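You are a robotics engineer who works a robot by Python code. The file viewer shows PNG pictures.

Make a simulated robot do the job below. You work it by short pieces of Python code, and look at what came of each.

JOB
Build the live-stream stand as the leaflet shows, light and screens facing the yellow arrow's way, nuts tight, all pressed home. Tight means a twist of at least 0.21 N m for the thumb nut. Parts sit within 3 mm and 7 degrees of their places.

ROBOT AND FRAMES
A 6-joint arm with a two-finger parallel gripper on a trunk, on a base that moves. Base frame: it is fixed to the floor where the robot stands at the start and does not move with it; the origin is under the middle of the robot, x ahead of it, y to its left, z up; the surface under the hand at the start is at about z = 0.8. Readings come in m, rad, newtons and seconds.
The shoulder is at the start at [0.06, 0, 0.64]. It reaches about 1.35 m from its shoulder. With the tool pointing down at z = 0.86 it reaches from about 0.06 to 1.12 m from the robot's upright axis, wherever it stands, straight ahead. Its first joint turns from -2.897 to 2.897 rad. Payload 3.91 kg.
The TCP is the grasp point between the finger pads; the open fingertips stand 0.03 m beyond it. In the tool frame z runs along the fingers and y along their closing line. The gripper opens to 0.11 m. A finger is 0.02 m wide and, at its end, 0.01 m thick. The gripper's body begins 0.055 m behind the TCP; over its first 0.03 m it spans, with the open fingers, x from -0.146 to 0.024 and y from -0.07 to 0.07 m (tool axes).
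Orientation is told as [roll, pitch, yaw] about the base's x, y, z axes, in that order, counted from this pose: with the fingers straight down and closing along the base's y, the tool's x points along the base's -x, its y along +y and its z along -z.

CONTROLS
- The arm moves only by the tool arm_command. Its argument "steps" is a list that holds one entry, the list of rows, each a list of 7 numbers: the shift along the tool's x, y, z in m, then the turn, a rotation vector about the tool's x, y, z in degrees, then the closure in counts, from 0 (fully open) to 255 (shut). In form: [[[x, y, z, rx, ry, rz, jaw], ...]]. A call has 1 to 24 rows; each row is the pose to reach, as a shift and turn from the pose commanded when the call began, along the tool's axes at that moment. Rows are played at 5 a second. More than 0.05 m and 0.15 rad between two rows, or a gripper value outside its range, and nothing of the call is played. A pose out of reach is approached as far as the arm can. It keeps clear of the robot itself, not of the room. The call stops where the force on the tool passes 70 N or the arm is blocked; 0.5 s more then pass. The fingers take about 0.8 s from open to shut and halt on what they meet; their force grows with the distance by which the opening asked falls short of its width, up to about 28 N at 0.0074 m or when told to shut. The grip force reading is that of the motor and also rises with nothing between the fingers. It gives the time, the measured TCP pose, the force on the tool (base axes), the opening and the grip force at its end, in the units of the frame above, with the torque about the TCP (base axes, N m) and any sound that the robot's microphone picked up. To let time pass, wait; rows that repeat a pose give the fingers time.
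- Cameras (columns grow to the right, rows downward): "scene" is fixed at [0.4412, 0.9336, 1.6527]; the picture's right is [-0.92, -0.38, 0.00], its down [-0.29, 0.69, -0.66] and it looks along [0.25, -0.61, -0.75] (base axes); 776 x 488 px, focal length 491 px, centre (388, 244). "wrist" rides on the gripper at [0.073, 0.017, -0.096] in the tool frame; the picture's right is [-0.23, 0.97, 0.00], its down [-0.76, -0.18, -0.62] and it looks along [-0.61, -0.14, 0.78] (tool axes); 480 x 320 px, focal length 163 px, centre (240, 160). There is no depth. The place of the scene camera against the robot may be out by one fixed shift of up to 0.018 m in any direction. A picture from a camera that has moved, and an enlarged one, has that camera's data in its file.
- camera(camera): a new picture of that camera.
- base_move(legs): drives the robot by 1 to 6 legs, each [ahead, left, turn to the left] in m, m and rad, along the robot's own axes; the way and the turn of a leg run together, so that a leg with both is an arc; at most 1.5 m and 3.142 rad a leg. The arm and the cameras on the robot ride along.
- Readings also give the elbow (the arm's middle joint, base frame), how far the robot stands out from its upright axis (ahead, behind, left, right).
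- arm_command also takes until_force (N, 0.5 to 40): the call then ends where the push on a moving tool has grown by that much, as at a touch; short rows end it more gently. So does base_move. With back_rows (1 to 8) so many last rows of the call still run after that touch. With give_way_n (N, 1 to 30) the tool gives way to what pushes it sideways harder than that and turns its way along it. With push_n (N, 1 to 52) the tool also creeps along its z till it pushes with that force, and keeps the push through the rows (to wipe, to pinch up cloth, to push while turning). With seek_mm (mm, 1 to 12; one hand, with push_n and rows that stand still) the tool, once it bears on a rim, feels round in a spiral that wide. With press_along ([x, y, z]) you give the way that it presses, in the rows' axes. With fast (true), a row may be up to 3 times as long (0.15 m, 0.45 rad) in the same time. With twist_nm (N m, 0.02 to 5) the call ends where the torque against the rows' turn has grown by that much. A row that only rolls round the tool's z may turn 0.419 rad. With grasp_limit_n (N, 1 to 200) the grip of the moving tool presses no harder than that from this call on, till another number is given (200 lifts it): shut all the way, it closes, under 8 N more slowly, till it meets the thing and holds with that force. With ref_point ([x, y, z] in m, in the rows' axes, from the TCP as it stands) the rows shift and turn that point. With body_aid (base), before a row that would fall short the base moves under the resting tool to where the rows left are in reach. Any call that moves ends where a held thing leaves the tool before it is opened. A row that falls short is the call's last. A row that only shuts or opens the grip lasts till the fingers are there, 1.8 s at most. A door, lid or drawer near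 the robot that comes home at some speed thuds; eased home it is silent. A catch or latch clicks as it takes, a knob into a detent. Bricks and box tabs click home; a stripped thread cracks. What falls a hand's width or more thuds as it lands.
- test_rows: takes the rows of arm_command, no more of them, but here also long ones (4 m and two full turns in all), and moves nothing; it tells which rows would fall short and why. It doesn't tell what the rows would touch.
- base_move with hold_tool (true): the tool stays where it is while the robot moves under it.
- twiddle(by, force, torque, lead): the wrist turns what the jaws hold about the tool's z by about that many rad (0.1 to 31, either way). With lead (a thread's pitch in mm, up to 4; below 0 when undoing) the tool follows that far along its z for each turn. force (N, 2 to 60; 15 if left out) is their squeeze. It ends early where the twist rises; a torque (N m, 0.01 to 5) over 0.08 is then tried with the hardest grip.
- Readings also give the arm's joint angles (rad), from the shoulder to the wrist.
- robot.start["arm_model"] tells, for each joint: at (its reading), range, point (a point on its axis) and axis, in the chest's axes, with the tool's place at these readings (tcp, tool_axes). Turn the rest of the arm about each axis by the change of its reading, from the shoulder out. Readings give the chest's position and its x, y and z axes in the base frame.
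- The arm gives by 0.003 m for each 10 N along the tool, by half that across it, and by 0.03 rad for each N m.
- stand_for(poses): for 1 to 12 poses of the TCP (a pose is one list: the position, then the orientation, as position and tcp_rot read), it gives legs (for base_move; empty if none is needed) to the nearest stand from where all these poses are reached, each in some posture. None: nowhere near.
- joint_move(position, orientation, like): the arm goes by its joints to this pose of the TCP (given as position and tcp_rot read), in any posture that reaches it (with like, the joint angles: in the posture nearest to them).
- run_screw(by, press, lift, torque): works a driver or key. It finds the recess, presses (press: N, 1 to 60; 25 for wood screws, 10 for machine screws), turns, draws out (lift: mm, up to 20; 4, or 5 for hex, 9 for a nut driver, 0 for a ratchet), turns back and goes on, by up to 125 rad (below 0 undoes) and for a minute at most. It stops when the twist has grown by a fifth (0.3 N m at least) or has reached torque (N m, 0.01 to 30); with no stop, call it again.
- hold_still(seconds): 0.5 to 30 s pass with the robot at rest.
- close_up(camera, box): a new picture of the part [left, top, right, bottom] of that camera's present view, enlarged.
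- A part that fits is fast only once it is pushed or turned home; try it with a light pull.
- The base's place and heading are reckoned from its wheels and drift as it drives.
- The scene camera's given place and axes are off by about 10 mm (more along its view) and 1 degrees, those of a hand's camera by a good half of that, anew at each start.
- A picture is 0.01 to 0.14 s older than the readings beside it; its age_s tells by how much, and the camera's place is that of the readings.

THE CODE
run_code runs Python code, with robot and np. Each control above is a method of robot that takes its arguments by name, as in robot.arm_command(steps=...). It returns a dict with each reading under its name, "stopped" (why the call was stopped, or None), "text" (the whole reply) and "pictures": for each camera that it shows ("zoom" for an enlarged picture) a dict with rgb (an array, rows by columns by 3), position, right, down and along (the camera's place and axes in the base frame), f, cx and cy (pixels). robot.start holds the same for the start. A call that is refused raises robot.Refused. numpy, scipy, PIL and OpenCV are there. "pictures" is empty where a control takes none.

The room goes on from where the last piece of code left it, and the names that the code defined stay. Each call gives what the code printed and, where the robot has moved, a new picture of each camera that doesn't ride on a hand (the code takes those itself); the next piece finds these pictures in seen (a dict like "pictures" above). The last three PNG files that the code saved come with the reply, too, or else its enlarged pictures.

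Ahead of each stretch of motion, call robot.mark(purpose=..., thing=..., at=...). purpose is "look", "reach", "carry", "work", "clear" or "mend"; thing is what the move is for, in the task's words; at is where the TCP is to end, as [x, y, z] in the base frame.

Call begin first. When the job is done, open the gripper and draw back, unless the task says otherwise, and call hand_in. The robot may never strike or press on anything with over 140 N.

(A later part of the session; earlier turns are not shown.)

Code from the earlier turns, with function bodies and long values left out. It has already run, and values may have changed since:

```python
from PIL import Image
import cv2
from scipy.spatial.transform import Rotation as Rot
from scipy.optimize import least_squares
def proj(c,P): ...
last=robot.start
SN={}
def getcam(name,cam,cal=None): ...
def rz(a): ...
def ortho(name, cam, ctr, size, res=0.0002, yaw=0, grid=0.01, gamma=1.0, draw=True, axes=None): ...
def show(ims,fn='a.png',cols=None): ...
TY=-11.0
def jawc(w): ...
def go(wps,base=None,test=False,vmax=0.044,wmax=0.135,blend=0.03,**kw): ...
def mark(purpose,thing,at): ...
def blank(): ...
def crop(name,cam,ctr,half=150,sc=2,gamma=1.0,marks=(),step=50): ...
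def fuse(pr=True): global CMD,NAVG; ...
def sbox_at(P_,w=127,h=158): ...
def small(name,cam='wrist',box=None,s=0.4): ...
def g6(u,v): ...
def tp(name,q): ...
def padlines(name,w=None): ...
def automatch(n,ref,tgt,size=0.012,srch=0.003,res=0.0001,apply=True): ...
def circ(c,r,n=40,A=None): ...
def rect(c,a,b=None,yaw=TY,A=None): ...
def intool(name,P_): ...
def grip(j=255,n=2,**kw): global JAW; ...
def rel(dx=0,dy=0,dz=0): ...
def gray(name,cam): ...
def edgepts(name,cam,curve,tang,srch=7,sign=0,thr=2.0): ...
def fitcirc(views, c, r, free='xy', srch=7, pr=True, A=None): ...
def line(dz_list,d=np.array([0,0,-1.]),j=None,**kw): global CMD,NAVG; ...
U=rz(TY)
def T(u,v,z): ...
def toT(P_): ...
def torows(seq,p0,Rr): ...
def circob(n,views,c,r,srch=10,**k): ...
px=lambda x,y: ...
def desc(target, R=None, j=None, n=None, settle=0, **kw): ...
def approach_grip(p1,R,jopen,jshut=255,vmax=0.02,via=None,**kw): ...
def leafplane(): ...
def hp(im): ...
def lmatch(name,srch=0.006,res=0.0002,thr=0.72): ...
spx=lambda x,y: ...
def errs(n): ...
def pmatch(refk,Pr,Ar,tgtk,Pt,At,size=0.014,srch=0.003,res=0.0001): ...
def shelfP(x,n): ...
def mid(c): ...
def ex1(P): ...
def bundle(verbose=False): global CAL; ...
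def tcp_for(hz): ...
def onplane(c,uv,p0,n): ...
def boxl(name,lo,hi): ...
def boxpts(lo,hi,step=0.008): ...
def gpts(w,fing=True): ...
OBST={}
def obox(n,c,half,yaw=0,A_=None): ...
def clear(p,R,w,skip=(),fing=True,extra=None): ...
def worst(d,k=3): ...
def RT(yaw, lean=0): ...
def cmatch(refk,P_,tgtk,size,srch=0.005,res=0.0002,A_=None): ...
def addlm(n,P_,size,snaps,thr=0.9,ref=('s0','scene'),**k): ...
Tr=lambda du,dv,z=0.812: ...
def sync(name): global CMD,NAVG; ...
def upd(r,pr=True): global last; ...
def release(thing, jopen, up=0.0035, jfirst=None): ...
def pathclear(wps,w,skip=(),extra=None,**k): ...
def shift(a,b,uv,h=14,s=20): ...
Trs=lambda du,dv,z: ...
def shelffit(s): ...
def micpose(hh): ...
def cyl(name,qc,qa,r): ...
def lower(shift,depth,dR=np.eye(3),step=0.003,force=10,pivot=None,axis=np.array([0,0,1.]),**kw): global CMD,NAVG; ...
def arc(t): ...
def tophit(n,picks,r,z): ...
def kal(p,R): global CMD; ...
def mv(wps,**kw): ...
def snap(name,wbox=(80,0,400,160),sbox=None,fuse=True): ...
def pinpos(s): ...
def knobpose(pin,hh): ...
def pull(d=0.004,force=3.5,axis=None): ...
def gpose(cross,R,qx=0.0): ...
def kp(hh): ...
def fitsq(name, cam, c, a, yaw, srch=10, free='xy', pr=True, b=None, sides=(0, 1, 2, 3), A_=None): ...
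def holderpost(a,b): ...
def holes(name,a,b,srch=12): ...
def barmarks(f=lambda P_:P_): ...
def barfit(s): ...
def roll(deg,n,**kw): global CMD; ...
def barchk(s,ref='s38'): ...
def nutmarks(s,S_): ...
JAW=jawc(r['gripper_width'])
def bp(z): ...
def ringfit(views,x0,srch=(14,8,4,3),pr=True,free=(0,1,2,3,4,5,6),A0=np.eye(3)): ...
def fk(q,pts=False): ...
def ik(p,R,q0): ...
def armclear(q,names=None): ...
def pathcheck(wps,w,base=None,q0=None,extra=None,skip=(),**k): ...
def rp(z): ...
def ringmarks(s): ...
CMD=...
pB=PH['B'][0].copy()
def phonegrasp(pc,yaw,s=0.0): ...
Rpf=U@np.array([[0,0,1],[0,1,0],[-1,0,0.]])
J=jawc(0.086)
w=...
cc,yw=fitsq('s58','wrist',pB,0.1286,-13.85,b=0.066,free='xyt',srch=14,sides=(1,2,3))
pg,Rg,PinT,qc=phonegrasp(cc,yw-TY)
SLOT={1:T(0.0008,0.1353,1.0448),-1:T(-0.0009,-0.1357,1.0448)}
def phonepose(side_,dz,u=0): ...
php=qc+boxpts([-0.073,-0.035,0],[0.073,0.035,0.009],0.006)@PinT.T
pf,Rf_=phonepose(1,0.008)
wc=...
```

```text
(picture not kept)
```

```python
import inspect
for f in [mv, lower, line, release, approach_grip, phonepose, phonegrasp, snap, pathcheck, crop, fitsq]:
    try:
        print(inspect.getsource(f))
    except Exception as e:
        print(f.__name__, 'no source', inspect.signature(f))
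print('CMD', toT(CMD[0]), JAW)
for w in wc:
    print(np.round(toT(w[0]),4), None if w[1] is None else np.round(w[1][:,2],3), w[2])
print(PinT, qc)
print(toT(pg), toT(pf))
```

```text
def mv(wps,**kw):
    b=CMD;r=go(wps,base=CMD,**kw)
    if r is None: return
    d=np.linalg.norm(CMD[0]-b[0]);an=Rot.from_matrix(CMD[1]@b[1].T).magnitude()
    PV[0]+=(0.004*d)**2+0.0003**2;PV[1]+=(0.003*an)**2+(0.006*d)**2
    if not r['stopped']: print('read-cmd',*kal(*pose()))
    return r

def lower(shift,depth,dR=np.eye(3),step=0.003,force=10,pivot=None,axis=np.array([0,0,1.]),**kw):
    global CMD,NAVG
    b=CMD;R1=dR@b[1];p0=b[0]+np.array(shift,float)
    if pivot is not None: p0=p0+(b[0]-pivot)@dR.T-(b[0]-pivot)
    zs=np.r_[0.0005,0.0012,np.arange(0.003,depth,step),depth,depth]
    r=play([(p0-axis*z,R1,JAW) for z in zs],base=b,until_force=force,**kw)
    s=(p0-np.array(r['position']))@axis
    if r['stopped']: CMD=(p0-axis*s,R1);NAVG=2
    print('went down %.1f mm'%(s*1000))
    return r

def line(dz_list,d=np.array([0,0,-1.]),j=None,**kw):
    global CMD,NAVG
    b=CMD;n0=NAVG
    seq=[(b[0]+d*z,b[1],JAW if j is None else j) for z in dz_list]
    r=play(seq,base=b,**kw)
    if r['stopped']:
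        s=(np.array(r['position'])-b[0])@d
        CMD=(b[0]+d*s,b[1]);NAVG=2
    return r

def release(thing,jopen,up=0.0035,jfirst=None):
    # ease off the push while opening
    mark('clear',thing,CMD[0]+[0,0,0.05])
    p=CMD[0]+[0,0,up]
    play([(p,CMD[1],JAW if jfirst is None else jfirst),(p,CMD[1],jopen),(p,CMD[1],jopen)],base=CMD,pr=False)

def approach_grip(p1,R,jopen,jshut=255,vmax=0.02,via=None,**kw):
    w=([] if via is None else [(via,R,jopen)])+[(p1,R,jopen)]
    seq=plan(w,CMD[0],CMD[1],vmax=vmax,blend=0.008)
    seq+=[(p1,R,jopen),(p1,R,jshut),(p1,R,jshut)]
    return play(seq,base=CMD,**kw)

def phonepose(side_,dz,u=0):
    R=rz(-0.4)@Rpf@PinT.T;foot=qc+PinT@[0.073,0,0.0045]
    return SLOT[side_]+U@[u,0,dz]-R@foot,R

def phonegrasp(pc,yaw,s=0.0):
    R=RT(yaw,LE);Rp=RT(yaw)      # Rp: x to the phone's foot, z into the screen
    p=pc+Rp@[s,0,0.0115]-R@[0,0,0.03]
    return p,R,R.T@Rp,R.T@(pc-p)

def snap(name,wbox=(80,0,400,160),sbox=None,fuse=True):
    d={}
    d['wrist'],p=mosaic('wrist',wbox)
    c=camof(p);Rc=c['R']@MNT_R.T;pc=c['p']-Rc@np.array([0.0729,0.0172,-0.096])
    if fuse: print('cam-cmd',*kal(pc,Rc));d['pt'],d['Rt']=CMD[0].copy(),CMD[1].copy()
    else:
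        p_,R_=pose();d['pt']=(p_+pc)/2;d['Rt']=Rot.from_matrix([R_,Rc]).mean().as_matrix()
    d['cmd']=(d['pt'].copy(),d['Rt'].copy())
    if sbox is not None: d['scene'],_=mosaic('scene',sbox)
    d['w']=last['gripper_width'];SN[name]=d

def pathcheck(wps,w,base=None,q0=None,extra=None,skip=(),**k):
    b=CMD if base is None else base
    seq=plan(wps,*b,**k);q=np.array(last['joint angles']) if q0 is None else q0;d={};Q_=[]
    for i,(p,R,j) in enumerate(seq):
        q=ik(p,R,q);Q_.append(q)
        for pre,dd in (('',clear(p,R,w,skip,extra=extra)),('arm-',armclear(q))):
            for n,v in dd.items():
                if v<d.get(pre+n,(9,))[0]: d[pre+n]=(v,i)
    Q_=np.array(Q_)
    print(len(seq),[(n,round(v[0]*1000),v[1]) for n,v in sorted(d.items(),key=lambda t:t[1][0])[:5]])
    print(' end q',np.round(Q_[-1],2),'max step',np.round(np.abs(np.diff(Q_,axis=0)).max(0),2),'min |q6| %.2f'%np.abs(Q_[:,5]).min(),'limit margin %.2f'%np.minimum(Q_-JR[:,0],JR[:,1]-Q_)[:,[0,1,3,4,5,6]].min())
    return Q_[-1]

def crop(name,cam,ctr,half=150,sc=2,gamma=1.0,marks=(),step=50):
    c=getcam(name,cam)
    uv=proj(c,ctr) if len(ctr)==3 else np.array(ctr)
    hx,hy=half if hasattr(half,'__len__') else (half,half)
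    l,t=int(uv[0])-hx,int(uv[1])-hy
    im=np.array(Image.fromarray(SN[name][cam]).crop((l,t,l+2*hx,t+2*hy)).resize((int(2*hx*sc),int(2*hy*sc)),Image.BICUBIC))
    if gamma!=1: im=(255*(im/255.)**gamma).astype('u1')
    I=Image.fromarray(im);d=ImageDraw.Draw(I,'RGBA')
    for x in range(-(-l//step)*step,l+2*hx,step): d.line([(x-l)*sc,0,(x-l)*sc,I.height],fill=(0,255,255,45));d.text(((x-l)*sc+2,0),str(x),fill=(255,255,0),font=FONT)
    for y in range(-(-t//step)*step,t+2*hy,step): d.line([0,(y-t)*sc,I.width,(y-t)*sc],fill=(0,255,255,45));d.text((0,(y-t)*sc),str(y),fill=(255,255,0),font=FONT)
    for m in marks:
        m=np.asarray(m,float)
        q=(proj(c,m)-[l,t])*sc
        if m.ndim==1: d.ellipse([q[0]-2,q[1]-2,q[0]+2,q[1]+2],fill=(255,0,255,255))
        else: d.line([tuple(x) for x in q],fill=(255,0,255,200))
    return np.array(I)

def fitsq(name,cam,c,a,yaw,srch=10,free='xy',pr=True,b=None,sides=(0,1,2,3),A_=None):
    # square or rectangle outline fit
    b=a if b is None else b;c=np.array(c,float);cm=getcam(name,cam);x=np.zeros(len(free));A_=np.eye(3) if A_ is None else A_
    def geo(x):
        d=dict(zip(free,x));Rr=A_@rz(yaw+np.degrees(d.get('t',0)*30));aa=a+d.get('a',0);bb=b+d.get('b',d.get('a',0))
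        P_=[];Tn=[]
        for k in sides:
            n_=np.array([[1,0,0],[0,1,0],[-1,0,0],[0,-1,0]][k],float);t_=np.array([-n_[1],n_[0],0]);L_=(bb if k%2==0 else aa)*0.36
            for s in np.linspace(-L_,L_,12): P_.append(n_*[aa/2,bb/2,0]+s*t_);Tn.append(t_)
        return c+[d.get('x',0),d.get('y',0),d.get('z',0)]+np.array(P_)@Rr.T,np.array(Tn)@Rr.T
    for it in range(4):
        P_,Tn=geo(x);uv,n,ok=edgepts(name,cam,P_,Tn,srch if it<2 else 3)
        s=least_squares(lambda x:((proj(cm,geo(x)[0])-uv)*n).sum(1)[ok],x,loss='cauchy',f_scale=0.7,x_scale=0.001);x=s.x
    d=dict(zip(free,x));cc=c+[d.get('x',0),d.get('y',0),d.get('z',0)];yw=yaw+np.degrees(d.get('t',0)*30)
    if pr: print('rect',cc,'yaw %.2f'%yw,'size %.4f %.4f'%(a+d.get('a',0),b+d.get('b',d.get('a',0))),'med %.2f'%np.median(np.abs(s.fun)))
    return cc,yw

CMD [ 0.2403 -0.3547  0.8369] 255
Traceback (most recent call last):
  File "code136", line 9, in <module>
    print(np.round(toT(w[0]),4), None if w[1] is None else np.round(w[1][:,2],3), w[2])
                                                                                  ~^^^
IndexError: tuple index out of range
at 500 s; pictures: none, as the robot has not moved
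```

```python
for w in wc:
    print(np.round(toT(w[0]),4), None if w[1] is None else np.round(w[1][:,2],3), w[2:] )
print(PinT, qc)
print(toT(pg), toT(pf))
print(list(OBST.keys()))
pathcheck(wc,0.0715,extra=php)
```

```text
[ 0.2403 -0.3547  0.9269] None ()
[ 0.03 -0.32  1.06] [ 0.415 -0.081 -0.906] ()
[-0.085 -0.17   1.15 ] [ 0.804 -0.156 -0.574] ()
[-0.085  0.1    1.15 ] [ 0.975 -0.197 -0.105] ()
[-0.052   0.1355  1.1489] None ()
[-0.022   0.1355  1.1459] None ()
[-0.022   0.1355  1.1289] None ()
[[ 0.9945 -0.     -0.1045]
 [-0.      1.      0.    ]
 [ 0.1045  0.      0.9945]] [ 0.0012 -0.      0.0186]
[ 0.2403 -0.3547  0.8369] [-0.022   0.1355  1.1289]
['leaflet', 'leaffoot', 'wall', 'table', 'phoneA', 'side', 'rimL', 'mic', 'shelf', 'pole', 'bar', 'holdR', 'holdL', 'nutR', 'nutL', 'neck', 'ring0', 'ring1', 'ring2', 'ring3', 'ring4', 'ring5', 'ring6', 'ring7', 'ring8', 'ring9', 'ring10', 'ring11', 'ring12', 'ring13', 'ring14', 'ring15', 'ring16', 'ring17']
23 [('ring0', 3, 21), ('ring17', 3, 21), ('holdL', 8, 22), ('ring16', 13, 22), ('ring1', 18, 20)]
 end q [-0.75 -0.27  0.    2.06 -1.6   0.94  1.77] max step [0.18 0.1  0.   0.08 0.28 0.08 0.31] min |q6| 0.73 limit margin 0.45
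at 500 s; pictures: none, as the robot has not moved
```

```python
mark('carry','phone',phonepose(1,-0.0435)[0])
r=mv(wc)
print(r['stopped'], last['gripper_width'])
snap('p1',wbox=(80,0,400,160),sbox=sbox_at(SLOT[1]+[0,0,0.04],127,158))
robot_w=robot.camera(camera='wrist')
Image.fromarray(robot_w['pictures']['wrist']['rgb']).resize((960,640),Image.BICUBIC).save('w.png')
Image.fromarray(SN['p1']['scene']).save('s.png')
```

```text
t 505.1 p [0.6051, 0.3933, 1.126] rpy [ -2.1 -83.7  -9. ] F [0.5, -0.2, -1.4] T [-0.02, 0.02, -0.01] w 0.0715 27.7 | None []
read-cmd [ 1.9  3.1 -2.9] [-3.   5.7  5.2]
None 0.0715
cam-cmd [-0.2  0.3  0.2] [-0.3  0.2  1.7]
at 505 s; pictures: scene, w.png
```

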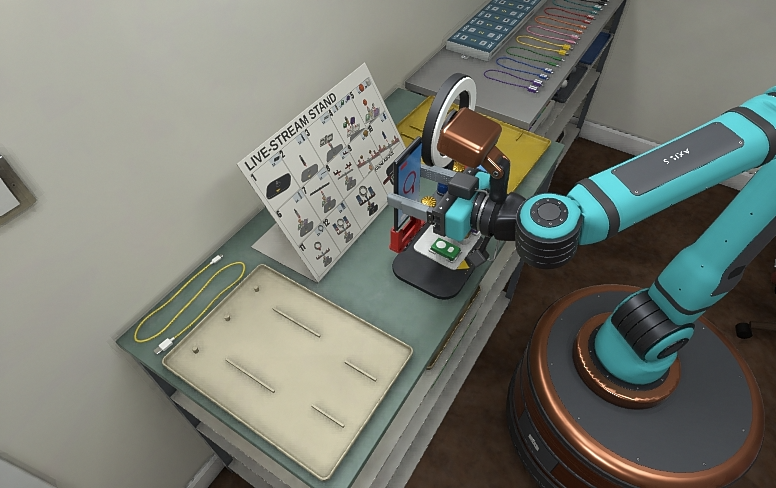

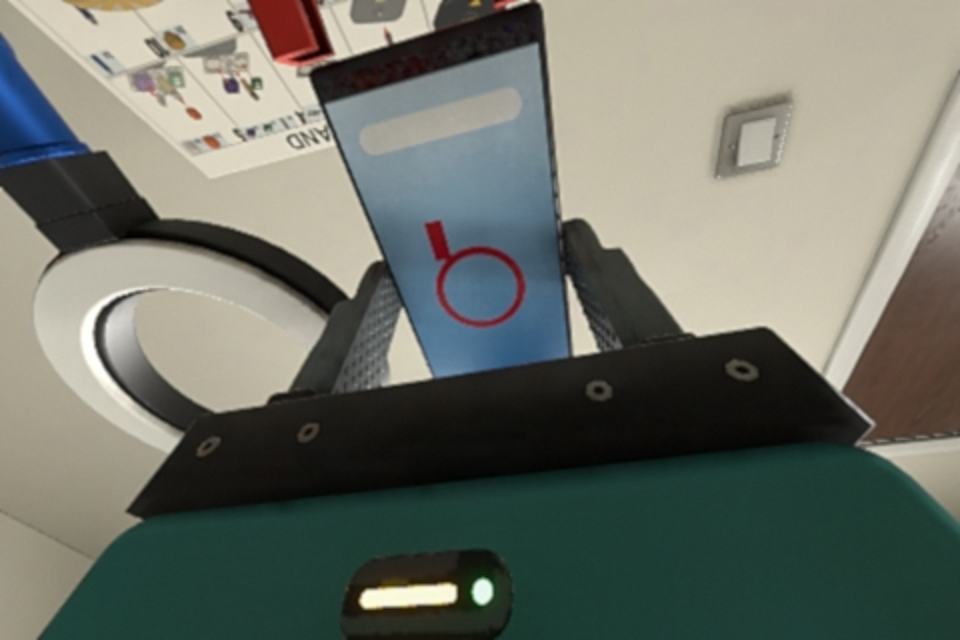

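```python
def phonebox(p,R):
    c=p+R@qc;A=R@PinT
    f=lambda x,y,z:c+A@[x,y,z]
    top=[f(-.073,-.036,0),f(.073,-.036,0),f(.073,.036,0),f(-.073,.036,0),f(-.073,-.036,0)]
    foot=[f(.073,-.036,0),f(.073,-.036,.009),f(.073,.036,.009),f(.073,.036,0)]
    return [np.array(top),np.array(foot)]
def slotrect(s,dz=0):
    Rr=U@rz(-0.4)
    return np.array([SLOT[s]+Rr@[a*0.005,b*0.0366,dz] for a,b in [(-1,-1),(1,-1),(1,1),(-1,1),(-1,-1)]])
s=SN['p1']
mk=phonebox(s['pt'],s['Rt'])+[slotrect(1)]
a=crop('p1','scene',SLOT[1]+[0,0,0.01],(150,170),3,gamma=0.7)
b=crop('p1','scene',SLOT[1]+[0,0,0.01],(150,170),3,gamma=0.7,marks=mk)
show([a,b])
c=crop('p1','wrist',SLOT[1]+[0,0,0.01],(520,200),1.6,gamma=0.7,marks=mk)
Image.fromarray(c).save('w.png')
```

```text
at 505 s; pictures: a.png, w.png
```

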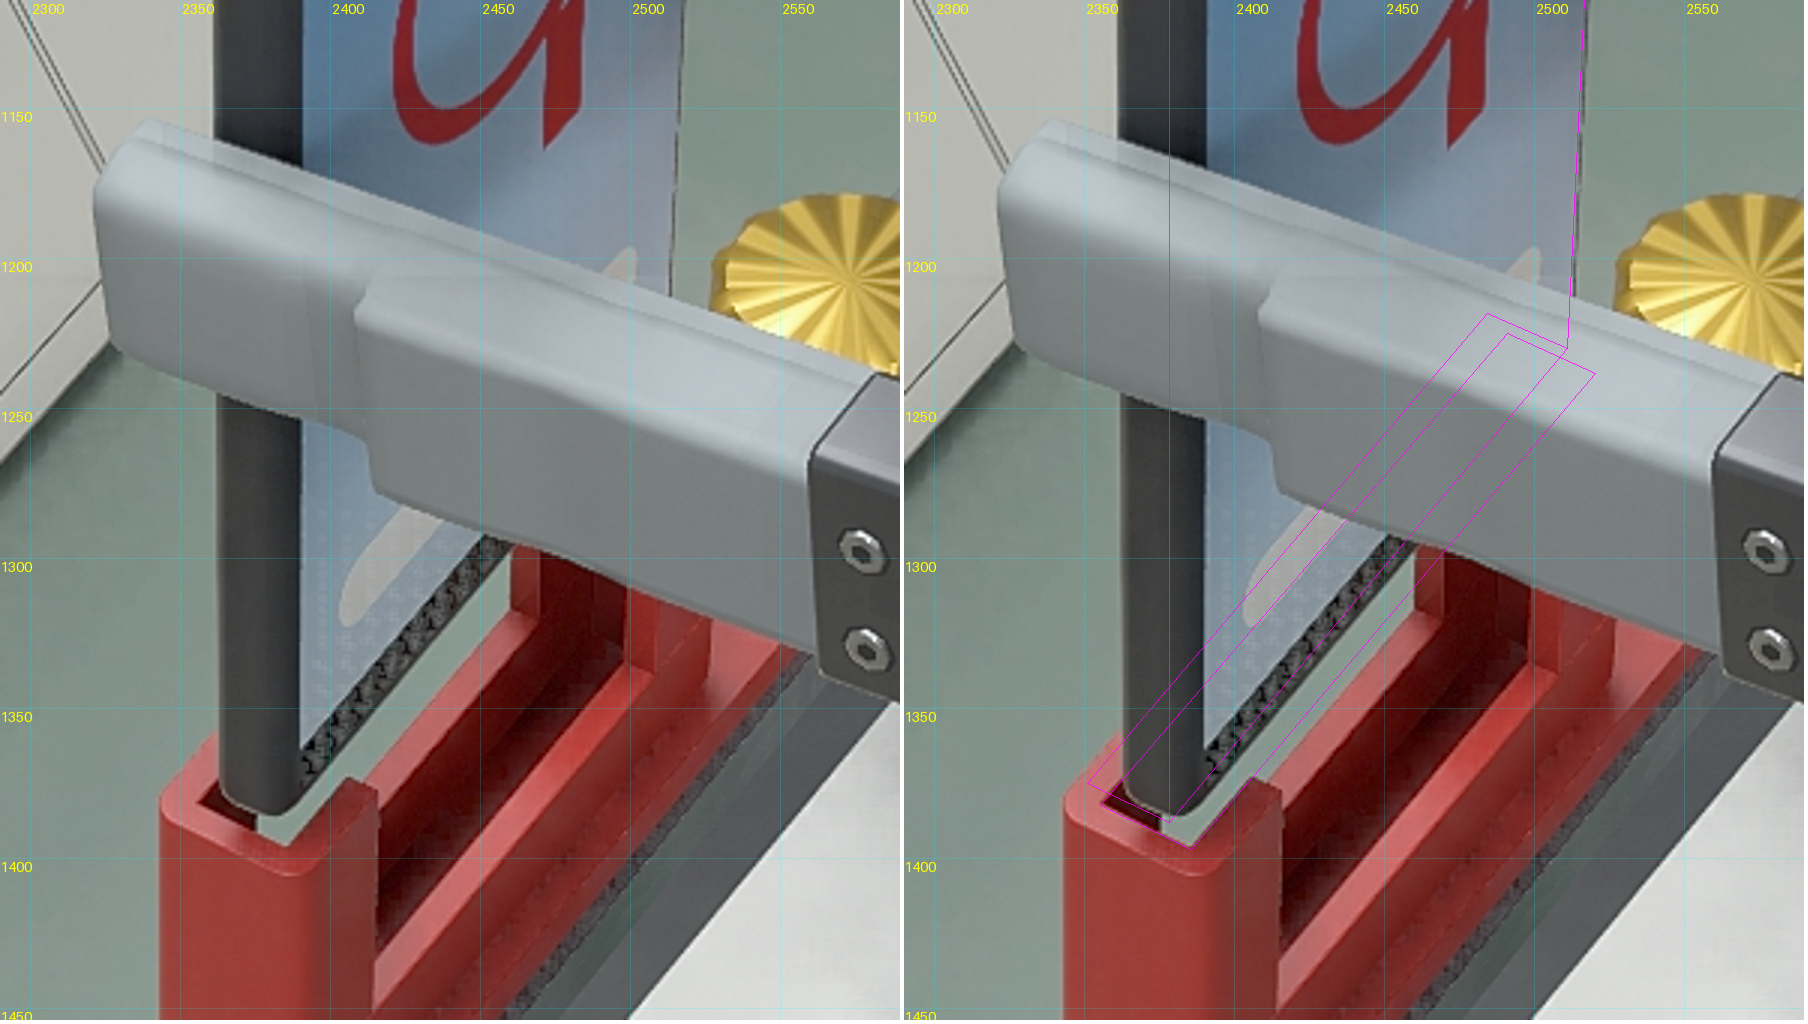

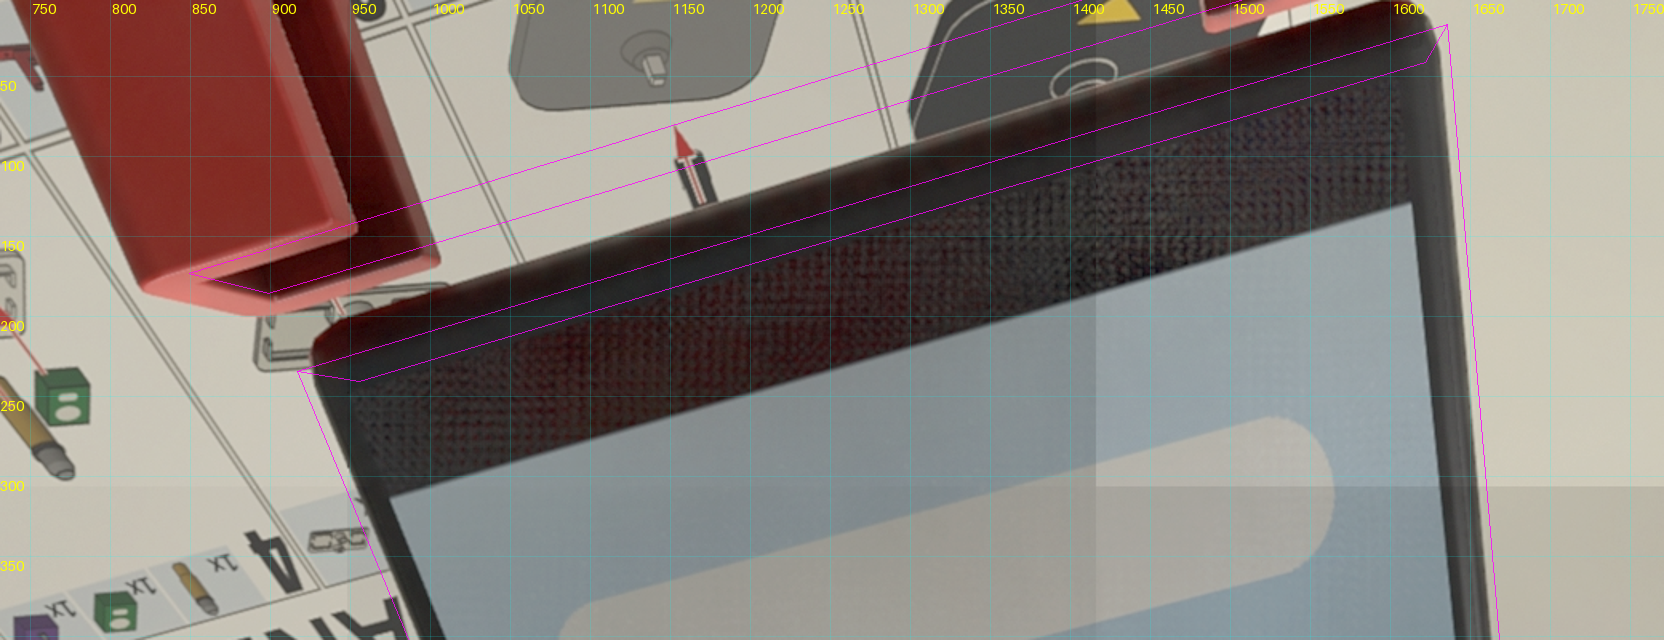

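```python
def screenpts(c,A,a=0.1286,b=0.066):
    return np.array([c+A@[x*a/2,y*b/2,0] for x,y in [(-1,-1),(1,-1),(1,1),(-1,1),(-1,-1)]])
s=SN['p1'];c0=s['pt']+s['Rt']@qc;A0=s['Rt']@PinT
print(toT(c0),np.round(U.T@A0,3))
mk=[screenpts(c0,A0),slotrect(1)]
a=crop('p1','scene',SLOT[1]+[0,0,0.07],(170,330),1.8,gamma=0.8,marks=mk)
b=crop('p1','wrist',np.array([1350,480]),(520,480),1.2,gamma=0.8,marks=mk)
show([a,b])
```

```text
[-0.0027  0.1385  1.1232] [[-0.005  0.001  1.   ]
 [-0.004  1.    -0.002]
 [-1.    -0.004 -0.005]]
at 505 s; pictures: a.png
```

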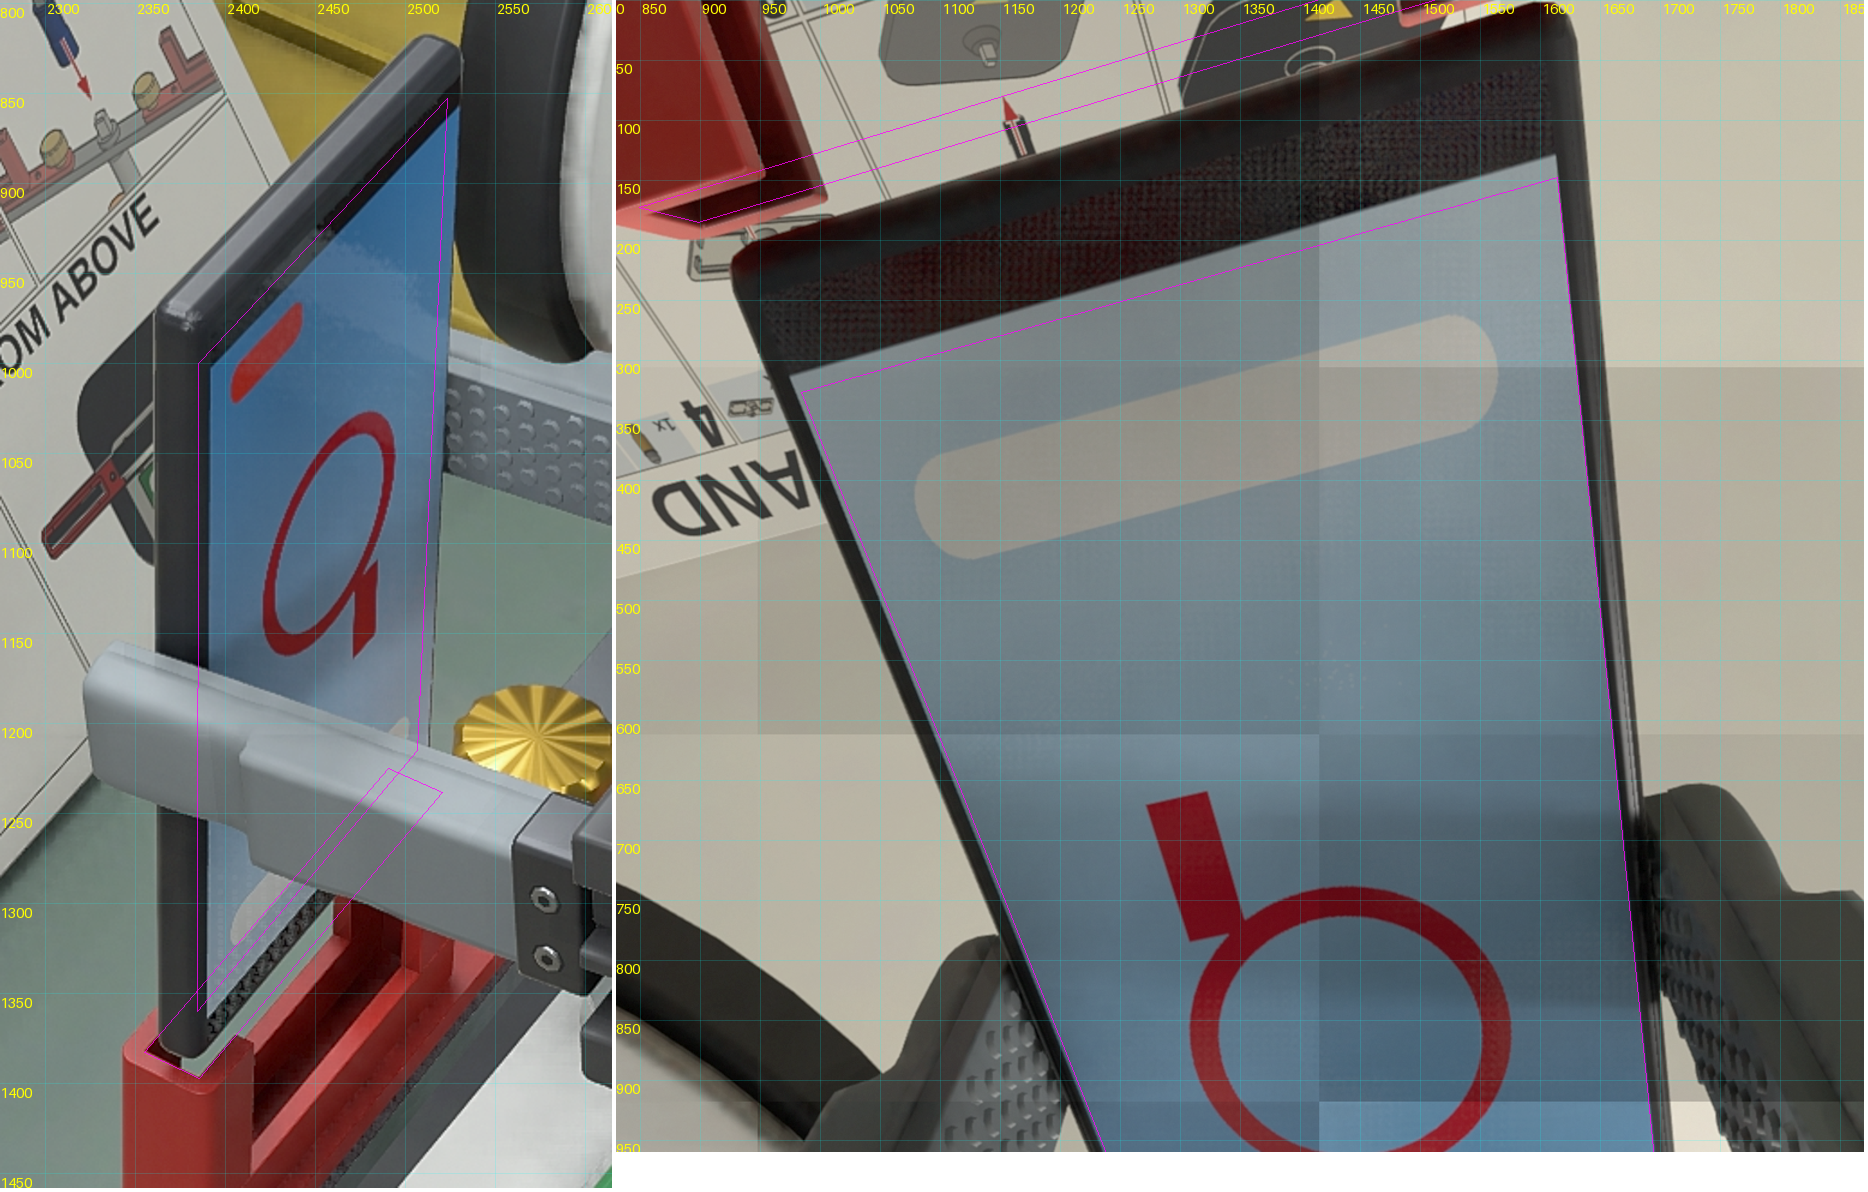

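```python
a=crop('p1','wrist',np.array([915,190]),(110,80),4.5,gamma=0.7,step=20)
b=crop('p1','wrist',np.array([1560,70]),(100,80),4.5,gamma=0.7,step=20)
show([a,b])
c=crop('p1','scene',np.array([2385,1375]),(55,45),9,gamma=0.7,step=10)
d=crop('p1','scene',np.array([2490,1310]),(50,45),9,gamma=0.7,step=10)
Image.fromarray(np.hstack([c,d])).save('w.png')
```

```text
at 505 s; pictures: a.png, w.png
```

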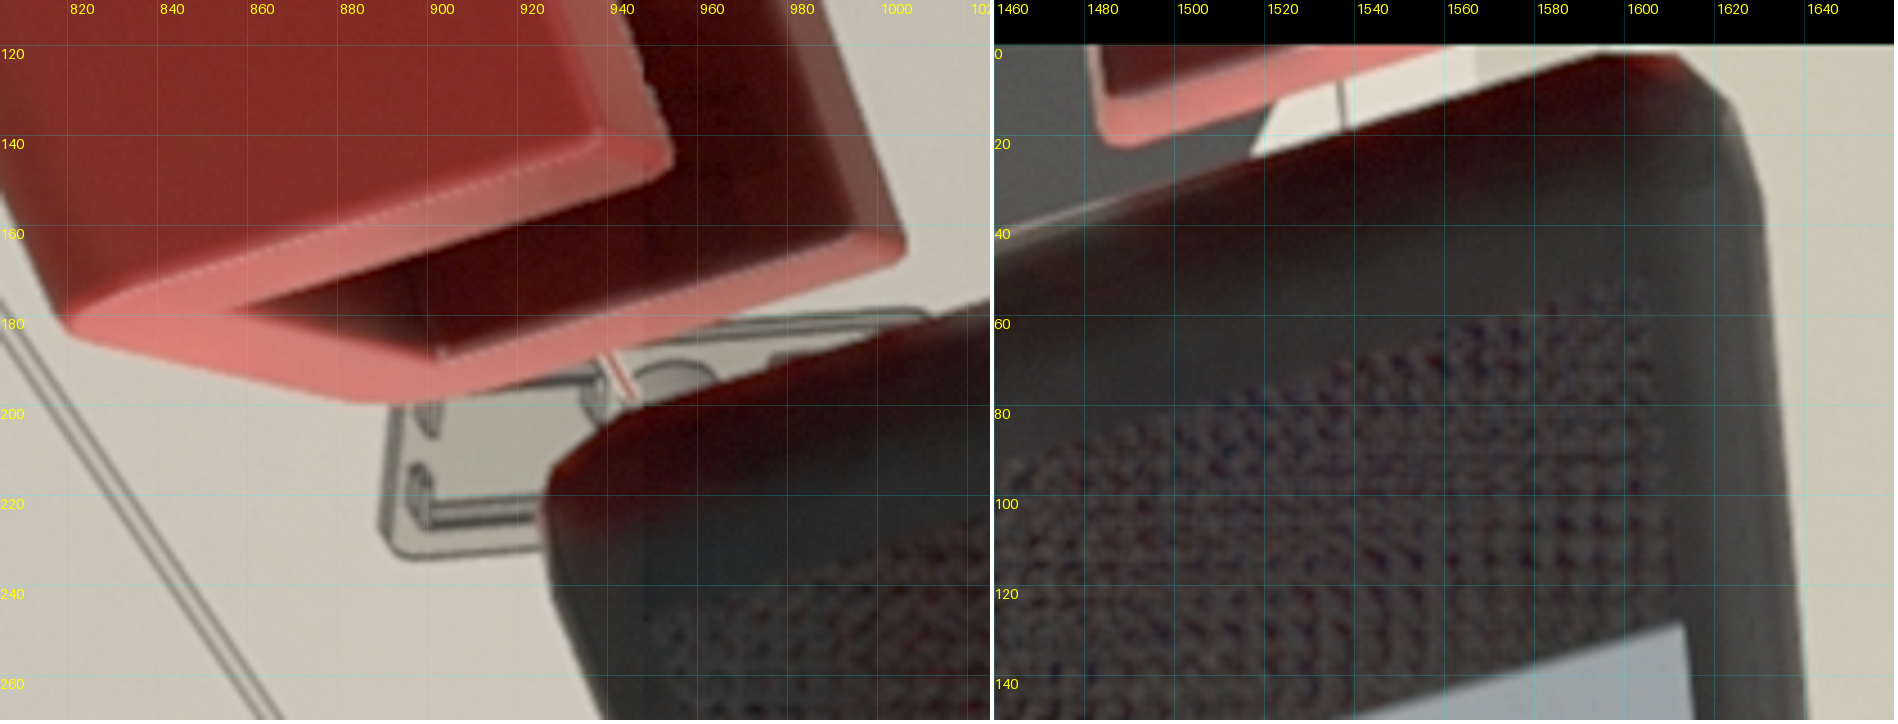

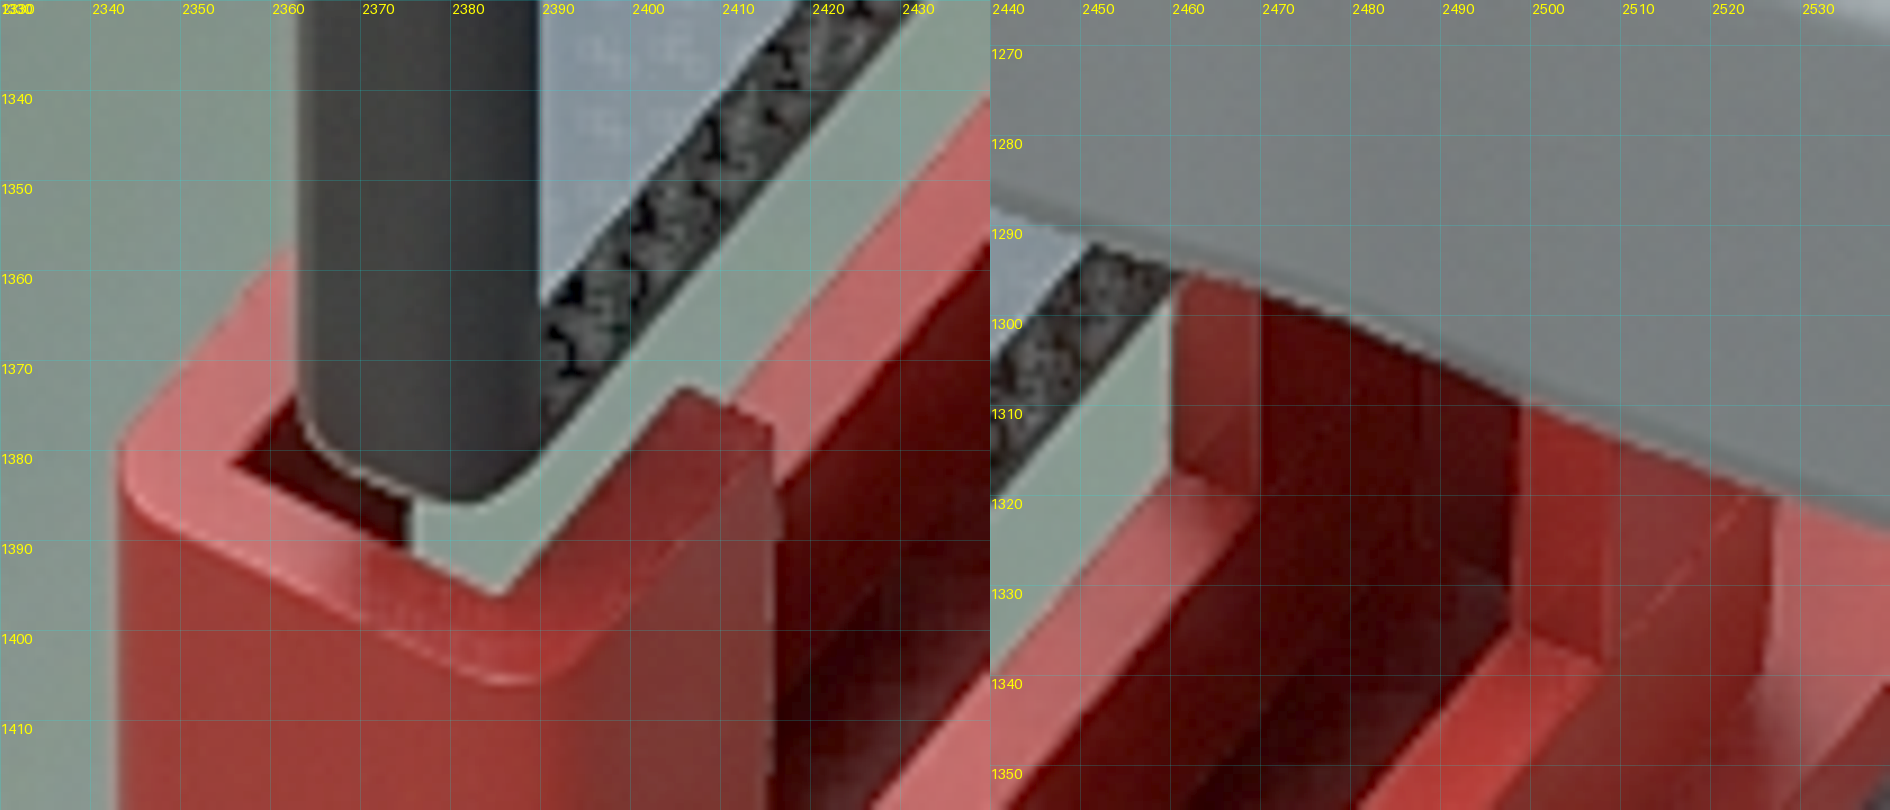

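```python
def slotpt(sd,a,b,dz=0,x=np.zeros(4)):
    return SLOT[sd]+U@x[:3]+U@rz(-0.4+np.degrees(x[3]))@[a,b,dz]
def phonefit(name,sd,obs,wsides=(0,1,3),ssides=(0,1,2,3),hide=None,pr=True):
    s=SN[name];c0=s['pt']+s['Rt']@qc;A0=s['Rt']@PinT
    cw0=getcam(name,'wrist');cs=getcam(name,'scene')
    def st(x):
        A=Rot.from_rotvec(U@x[3:6]).as_matrix()@A0;c=c0+U@x[:3]
        cw=dict(cw0);cw['p']=cw0['p']+U@x[6:9];cw['R']=Rot.from_rotvec(U@x[9:12]).as_matrix()@cw0['R']
        return c,A,cw
    def edges(c,A,sides,x):
        P_=[];Tn=[];a=0.1286+x[17];b=0.066+x[18]
        for k in sides:
            n_=np.array([[1,0,0],[0,1,0],[-1,0,0],[0,-1,0]][k],float);t_=np.array([-n_[1],n_[0],0]);L_=(0.066 if k%2==0 else 0.1286)*0.47
            for q in np.linspace(-L_,L_,30): P_.append(n_*[a/2,b/2,0]+q*t_);Tn.append(t_)
        return c+np.array(P_)@A.T,np.array(Tn)@A.T
    x=np.zeros(19)
    def blue(cam,uv,n,inward):
        return None
    for it in range(5):
        c,A,cw=st(x);E=[]
        for cam,cm,sides in (('wrist',cw,wsides),('scene',cs,ssides)):
            P_,Tn=edges(c,A,sides,x);uv=proj(cm,P_);t=proj(cm,P_+1e-4*Tn)-uv;t/=np.linalg.norm(t,axis=1)[:,None]
            n=np.stack([t[:,1],-t[:,0]],1);n*=np.sign(((proj(cm,c)-uv)*n).sum(1))[:,None]   # inward
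            sr=(28 if cam=='wrist' else 10) if it<2 else 4;ss=np.arange(-sr-2,sr+2.01,0.5)
            X=(uv[:,None]+ss[None,:,None]*n[:,None]-0.5).astype('f4')
            pf_=cv2.remap(SN[name][cam],X[...,0],X[...,1],cv2.INTER_LINEAR).astype('f4')
            bl=pf_[...,2];g=bl[:,4:]-bl[:,:-4];i=np.clip(g.argmax(1),1,g.shape[1]-2);a_=np.arange(len(i))
            den=g[a_,i-1]-2*g[a_,i]+g[a_,i+1];off=np.clip(0.5*(g[a_,i-1]-g[a_,i+1])/np.where(np.abs(den)<1e-6,-1,den),-1,1)
            ins=pf_[a_,np.minimum(i+8,len(ss)-1)];out=pf_[a_,np.maximum(i-1,0)]
            ok=(g[a_,i]>25)&(ins[:,2]-ins[:,0]>8)&(out.sum(1)<300)
            E.append((cam,sides,uv+(ss[2:-2][i]+0.5*off)[:,None]*n,n,ok))
        def res(x):
            c,A,cw=st(x);r=[]
            for cam,sides,uv,n,ok in E:
                r.append((((proj(cw if cam=='wrist' else cs,edges(c,A,sides,x)[0])-uv)*n).sum(1))[ok]/(2.0 if cam=='wrist' else 1.2))
            for cam,(a,b,wg),uv in obs:
                r.append((proj(cw if cam=='wrist' else cs,slotpt(sd,a*0.005,b*(0.0366-wg*(0.009+x[16])),0,x[12:16]))-uv)/(1.2 if cam=='wrist' else 0.5))
            r.append(x[6:9]/0.0015);r.append(x[9:12]/0.008);r.append(x[12:15]/0.0007);r.append(x[15:16]/0.005);r.append(x[16:17]/0.004);r.append(x[17:19]/0.001)
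            return np.concatenate(r)
        so=least_squares(res,x,loss='soft_l1',f_scale=1.5,x_scale=0.001);x=so.x
    c,A,cw=st(x)
    if pr:
        print('n',[int(e[4].sum()) for e in E],'x(mm/mrad)',np.round(x*1000,1));k=len(obs)*2+13
        print('pt res',np.round(so.fun[-k:-13],1),'edge med',np.median(np.abs(so.fun[:-k])).round(2))
    Sx=U@rz(-0.4+np.degrees(x[15]));S0=slotpt(sd,0,0,0,x[12:16])
    foot=c+A@[0.0745,0,0.0045];rel=Sx.T@(foot-S0)
    Agoal=Sx@np.array([[0,0,1],[0,1,0],[-1,0,0.]]);rv=Rot.from_matrix(Agoal@A.T).as_rotvec()
    cov=np.linalg.inv(so.jac.T@so.jac)
    print('foot rel slot (u,v,z) mm',np.round(rel*1000,2),'rot needed (bench) deg',np.round(np.degrees(U.T@rv),2),'sd',np.round(np.sqrt(np.diag(cov))[:6]*1000,1))
    return dict(c=c,A=A,foot=foot,S0=S0,Sx=Sx,rv=rv,rel=rel,x=x)
obs=[('wrist',(-1,-1,0),(854,179.5)),('wrist',(1,-1,0),(903,190.5)),('wrist',(1,-1,1),(995,162)),('wrist',(1,1,1),(1485,12.5)),('wrist',(-1,-1,1),(953,148)),
     ('scene',(1,1,0),(2355.5,1381.3)),('scene',(-1,1,0),(2385.5,1396.3)),('scene',(-1,1,1),(2406,1372.7))]
print(getcam('p1','wrist').keys())
F1=phonefit('p1',1,obs)
mk=[screenpts(F1['c'],F1['A'])]
a=crop('p1','scene',SLOT[1]+[0,0,0.07],(170,330),1.8,gamma=0.8,marks=mk)
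show([a])
```

```text
dict_keys(['p', 'R', 'f', 'cx', 'cy'])
n [78, 92] x(mm/mrad) [-1.6 -0.4 -1.   1.3 -0.5 -2.  -0.2 -0.1 -0.4  2.5 -2.9 -1.7  0.  -0.1  0.2 -1.3  1.6  0.7 -0.2]
pt res [ 0.2 -0.6  0.   0.1 -0.4  0.5 -0.  -0.1  0.2  0.  -0.3  0.8  0.4 -0.1 -0.1 -0.5] edge med 0.06
foot rel slot (u,v,z) mm [-0.95  2.68  2.64] rot needed (bench) deg [ 0.14 -0.23 -0.27] sd [0.2 0.4 0.5 2.  1.7 2.4]
at 505 s; pictures: a.png
```

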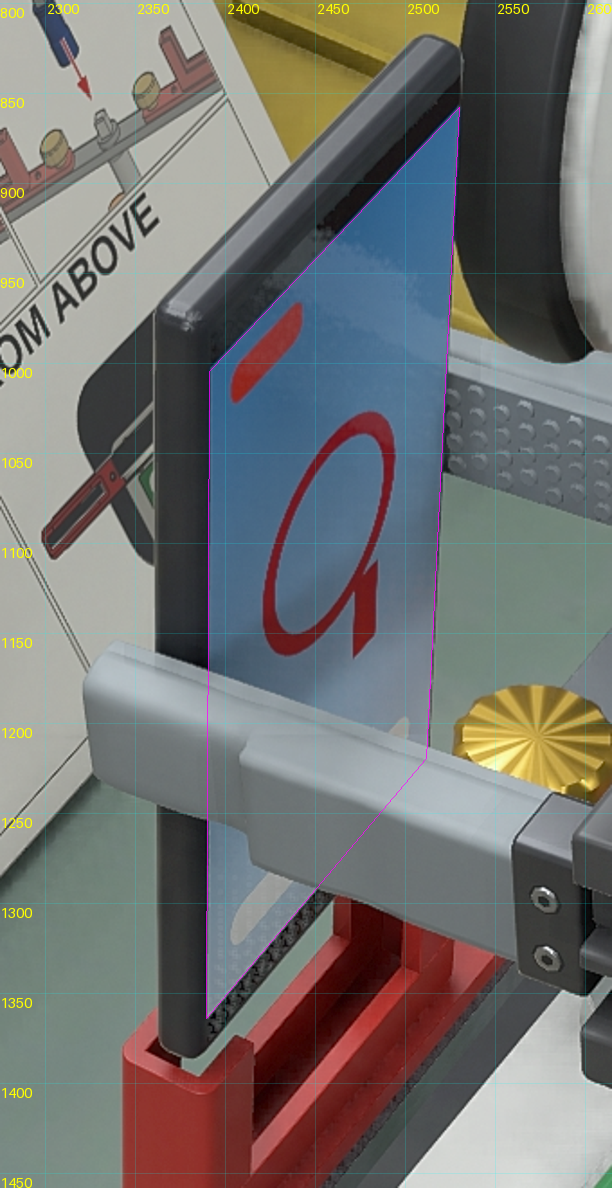

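```python
def rbox(c,A,L,W,t,r,off=0):
    pts=[]
    sp=np.array([[np.cos(a)*np.cos(b),np.sin(a)*np.cos(b),np.sin(b)] for a in np.linspace(0,2*np.pi,48,endpoint=False) for b in np.linspace(-np.pi/2,np.pi/2,25)])
    for x in (-1,1):
        for y in (-1,1):
            for z in (-1,1):
                pts.append(np.array([x*(L/2-r),y*(W/2-r),off+t/2+z*(t/2-r)])+r*sp)
    return c+np.vstack(pts)@A.T
from scipy.spatial import ConvexHull
def hull(cm,P_):
    uv=proj(cm,P_);h=ConvexHull(uv).vertices;return P_[np.r_[h,h[0]]]
cs=getcam('p1','scene')
ims=[]
for t_,r_ in ((0.009,0.003),(0.008,0.002)):
    H=hull(cs,rbox(F1['c'],F1['A'],0.149,0.072,t_,r_))
    ims.append(np.vstack([crop('p1','scene',np.array(q),(45,30),9,gamma=0.7,step=10,marks=[H]) for q in ((2385,1370),(2385,975),(2510,835))]))
show(ims)
```

```text
at 505 s; pictures: a.png
```

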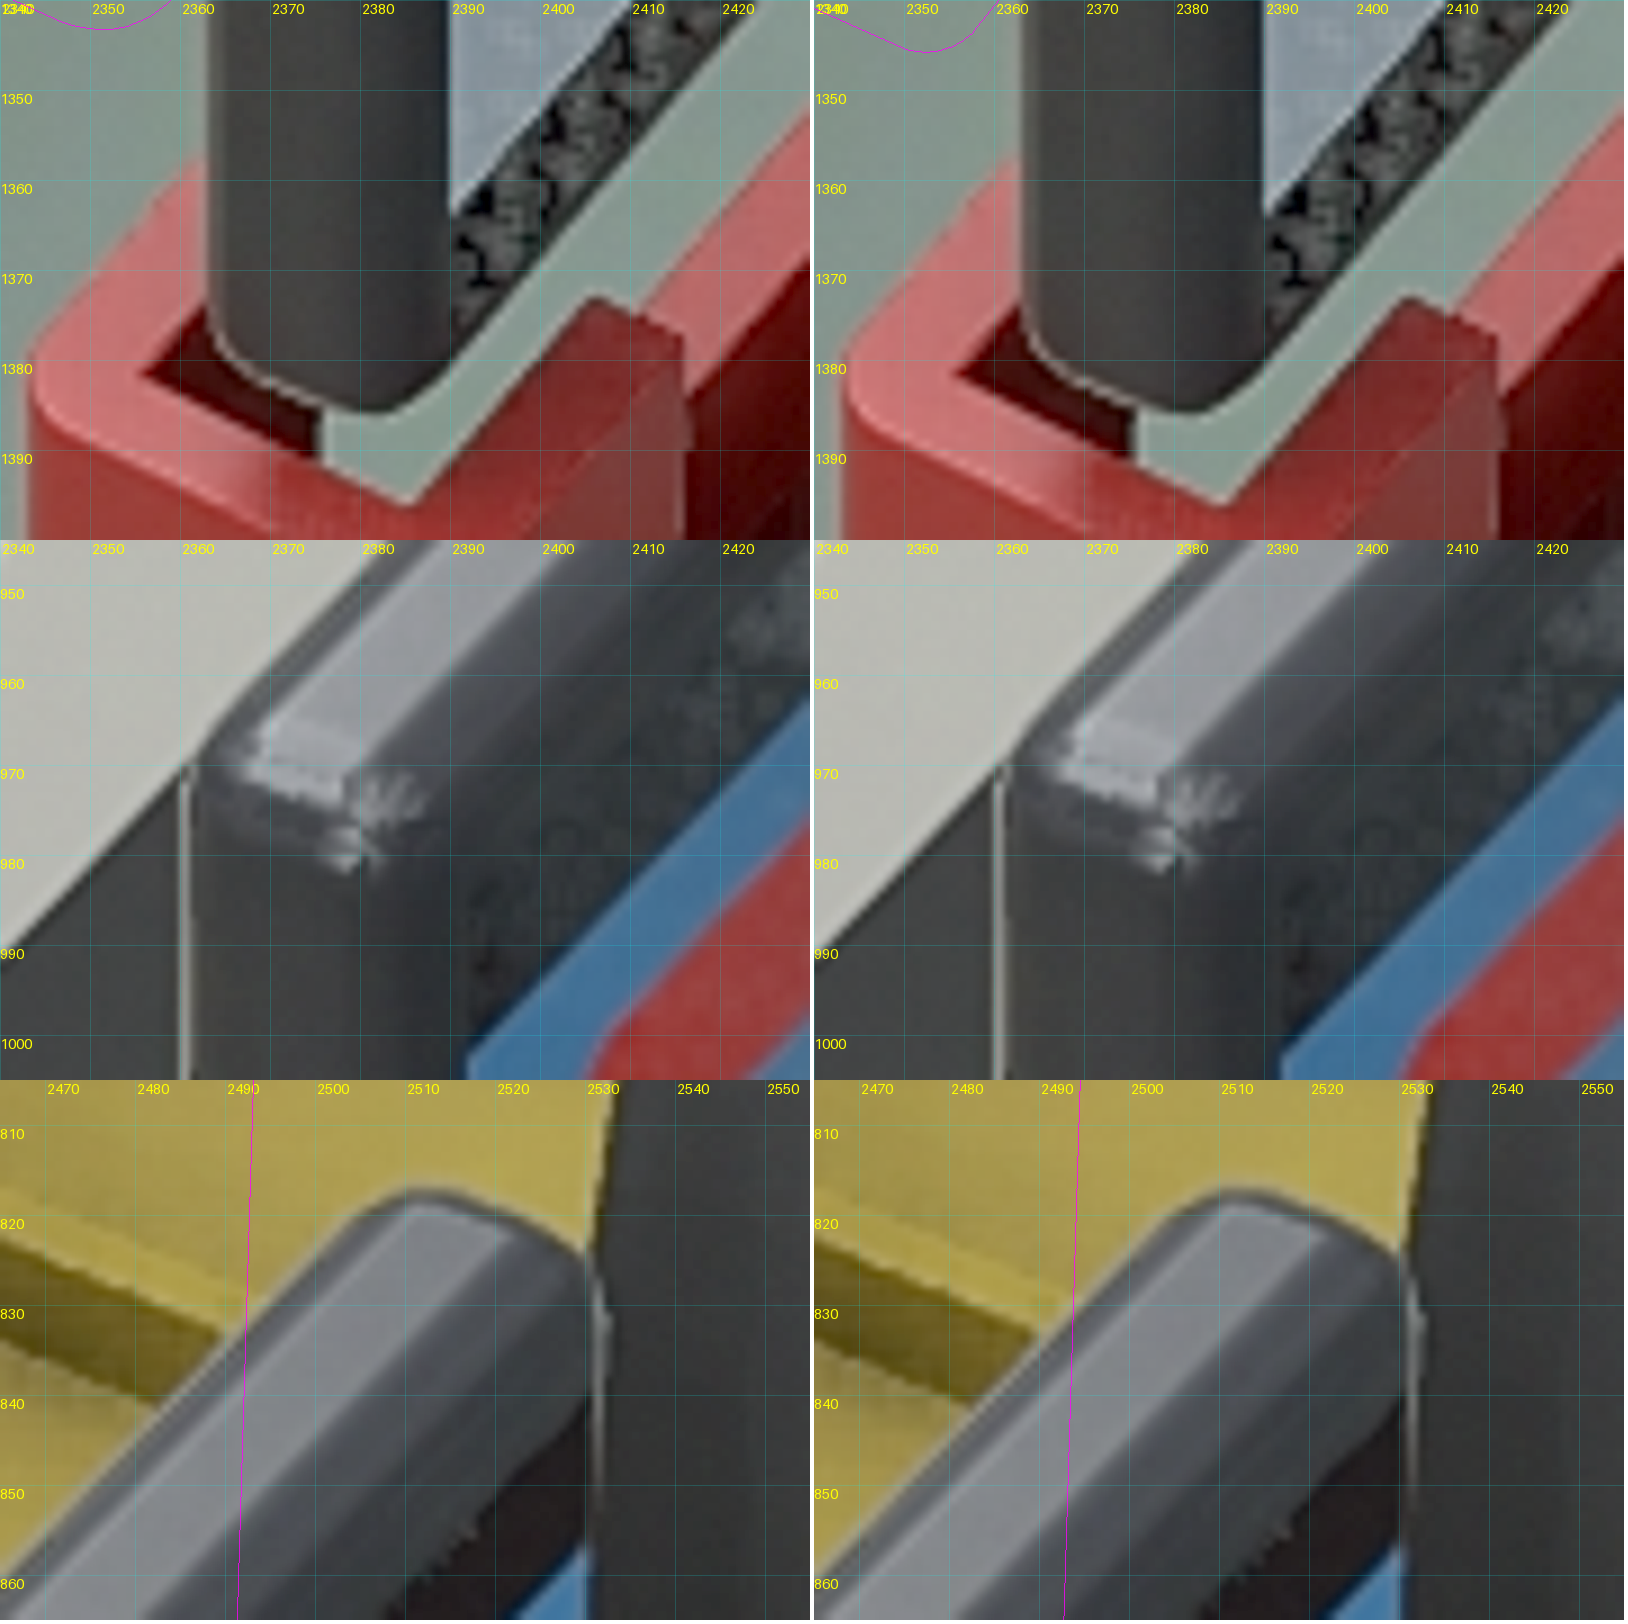

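```python
B_=rbox(F1['c'],F1['A'],0.149,0.072,0.009,0.003)
print(toT(F1['c']),toT(B_.mean(0)),B_.shape)
print(proj(cs,F1['c']),proj(cs,screenpts(F1['c'],F1['A'])))
uv=proj(cs,B_);print(uv.min(0),uv.max(0))
blank()
```

```text
[-0.0043  0.1381  1.1222] [0.0002 0.1381 1.1222] (9600, 3)
[2457.1308 1120.9296] [[2530.3329  857.5059]
 [2512.2211 1219.2177]
 [2389.6006 1363.9424]
 [2391.6547 1004.1119]
 [2530.3329  857.5059]]
[2358.0033  814.3502] [2533.1285 1388.076 ]
at 505 s; pictures: a.png
```

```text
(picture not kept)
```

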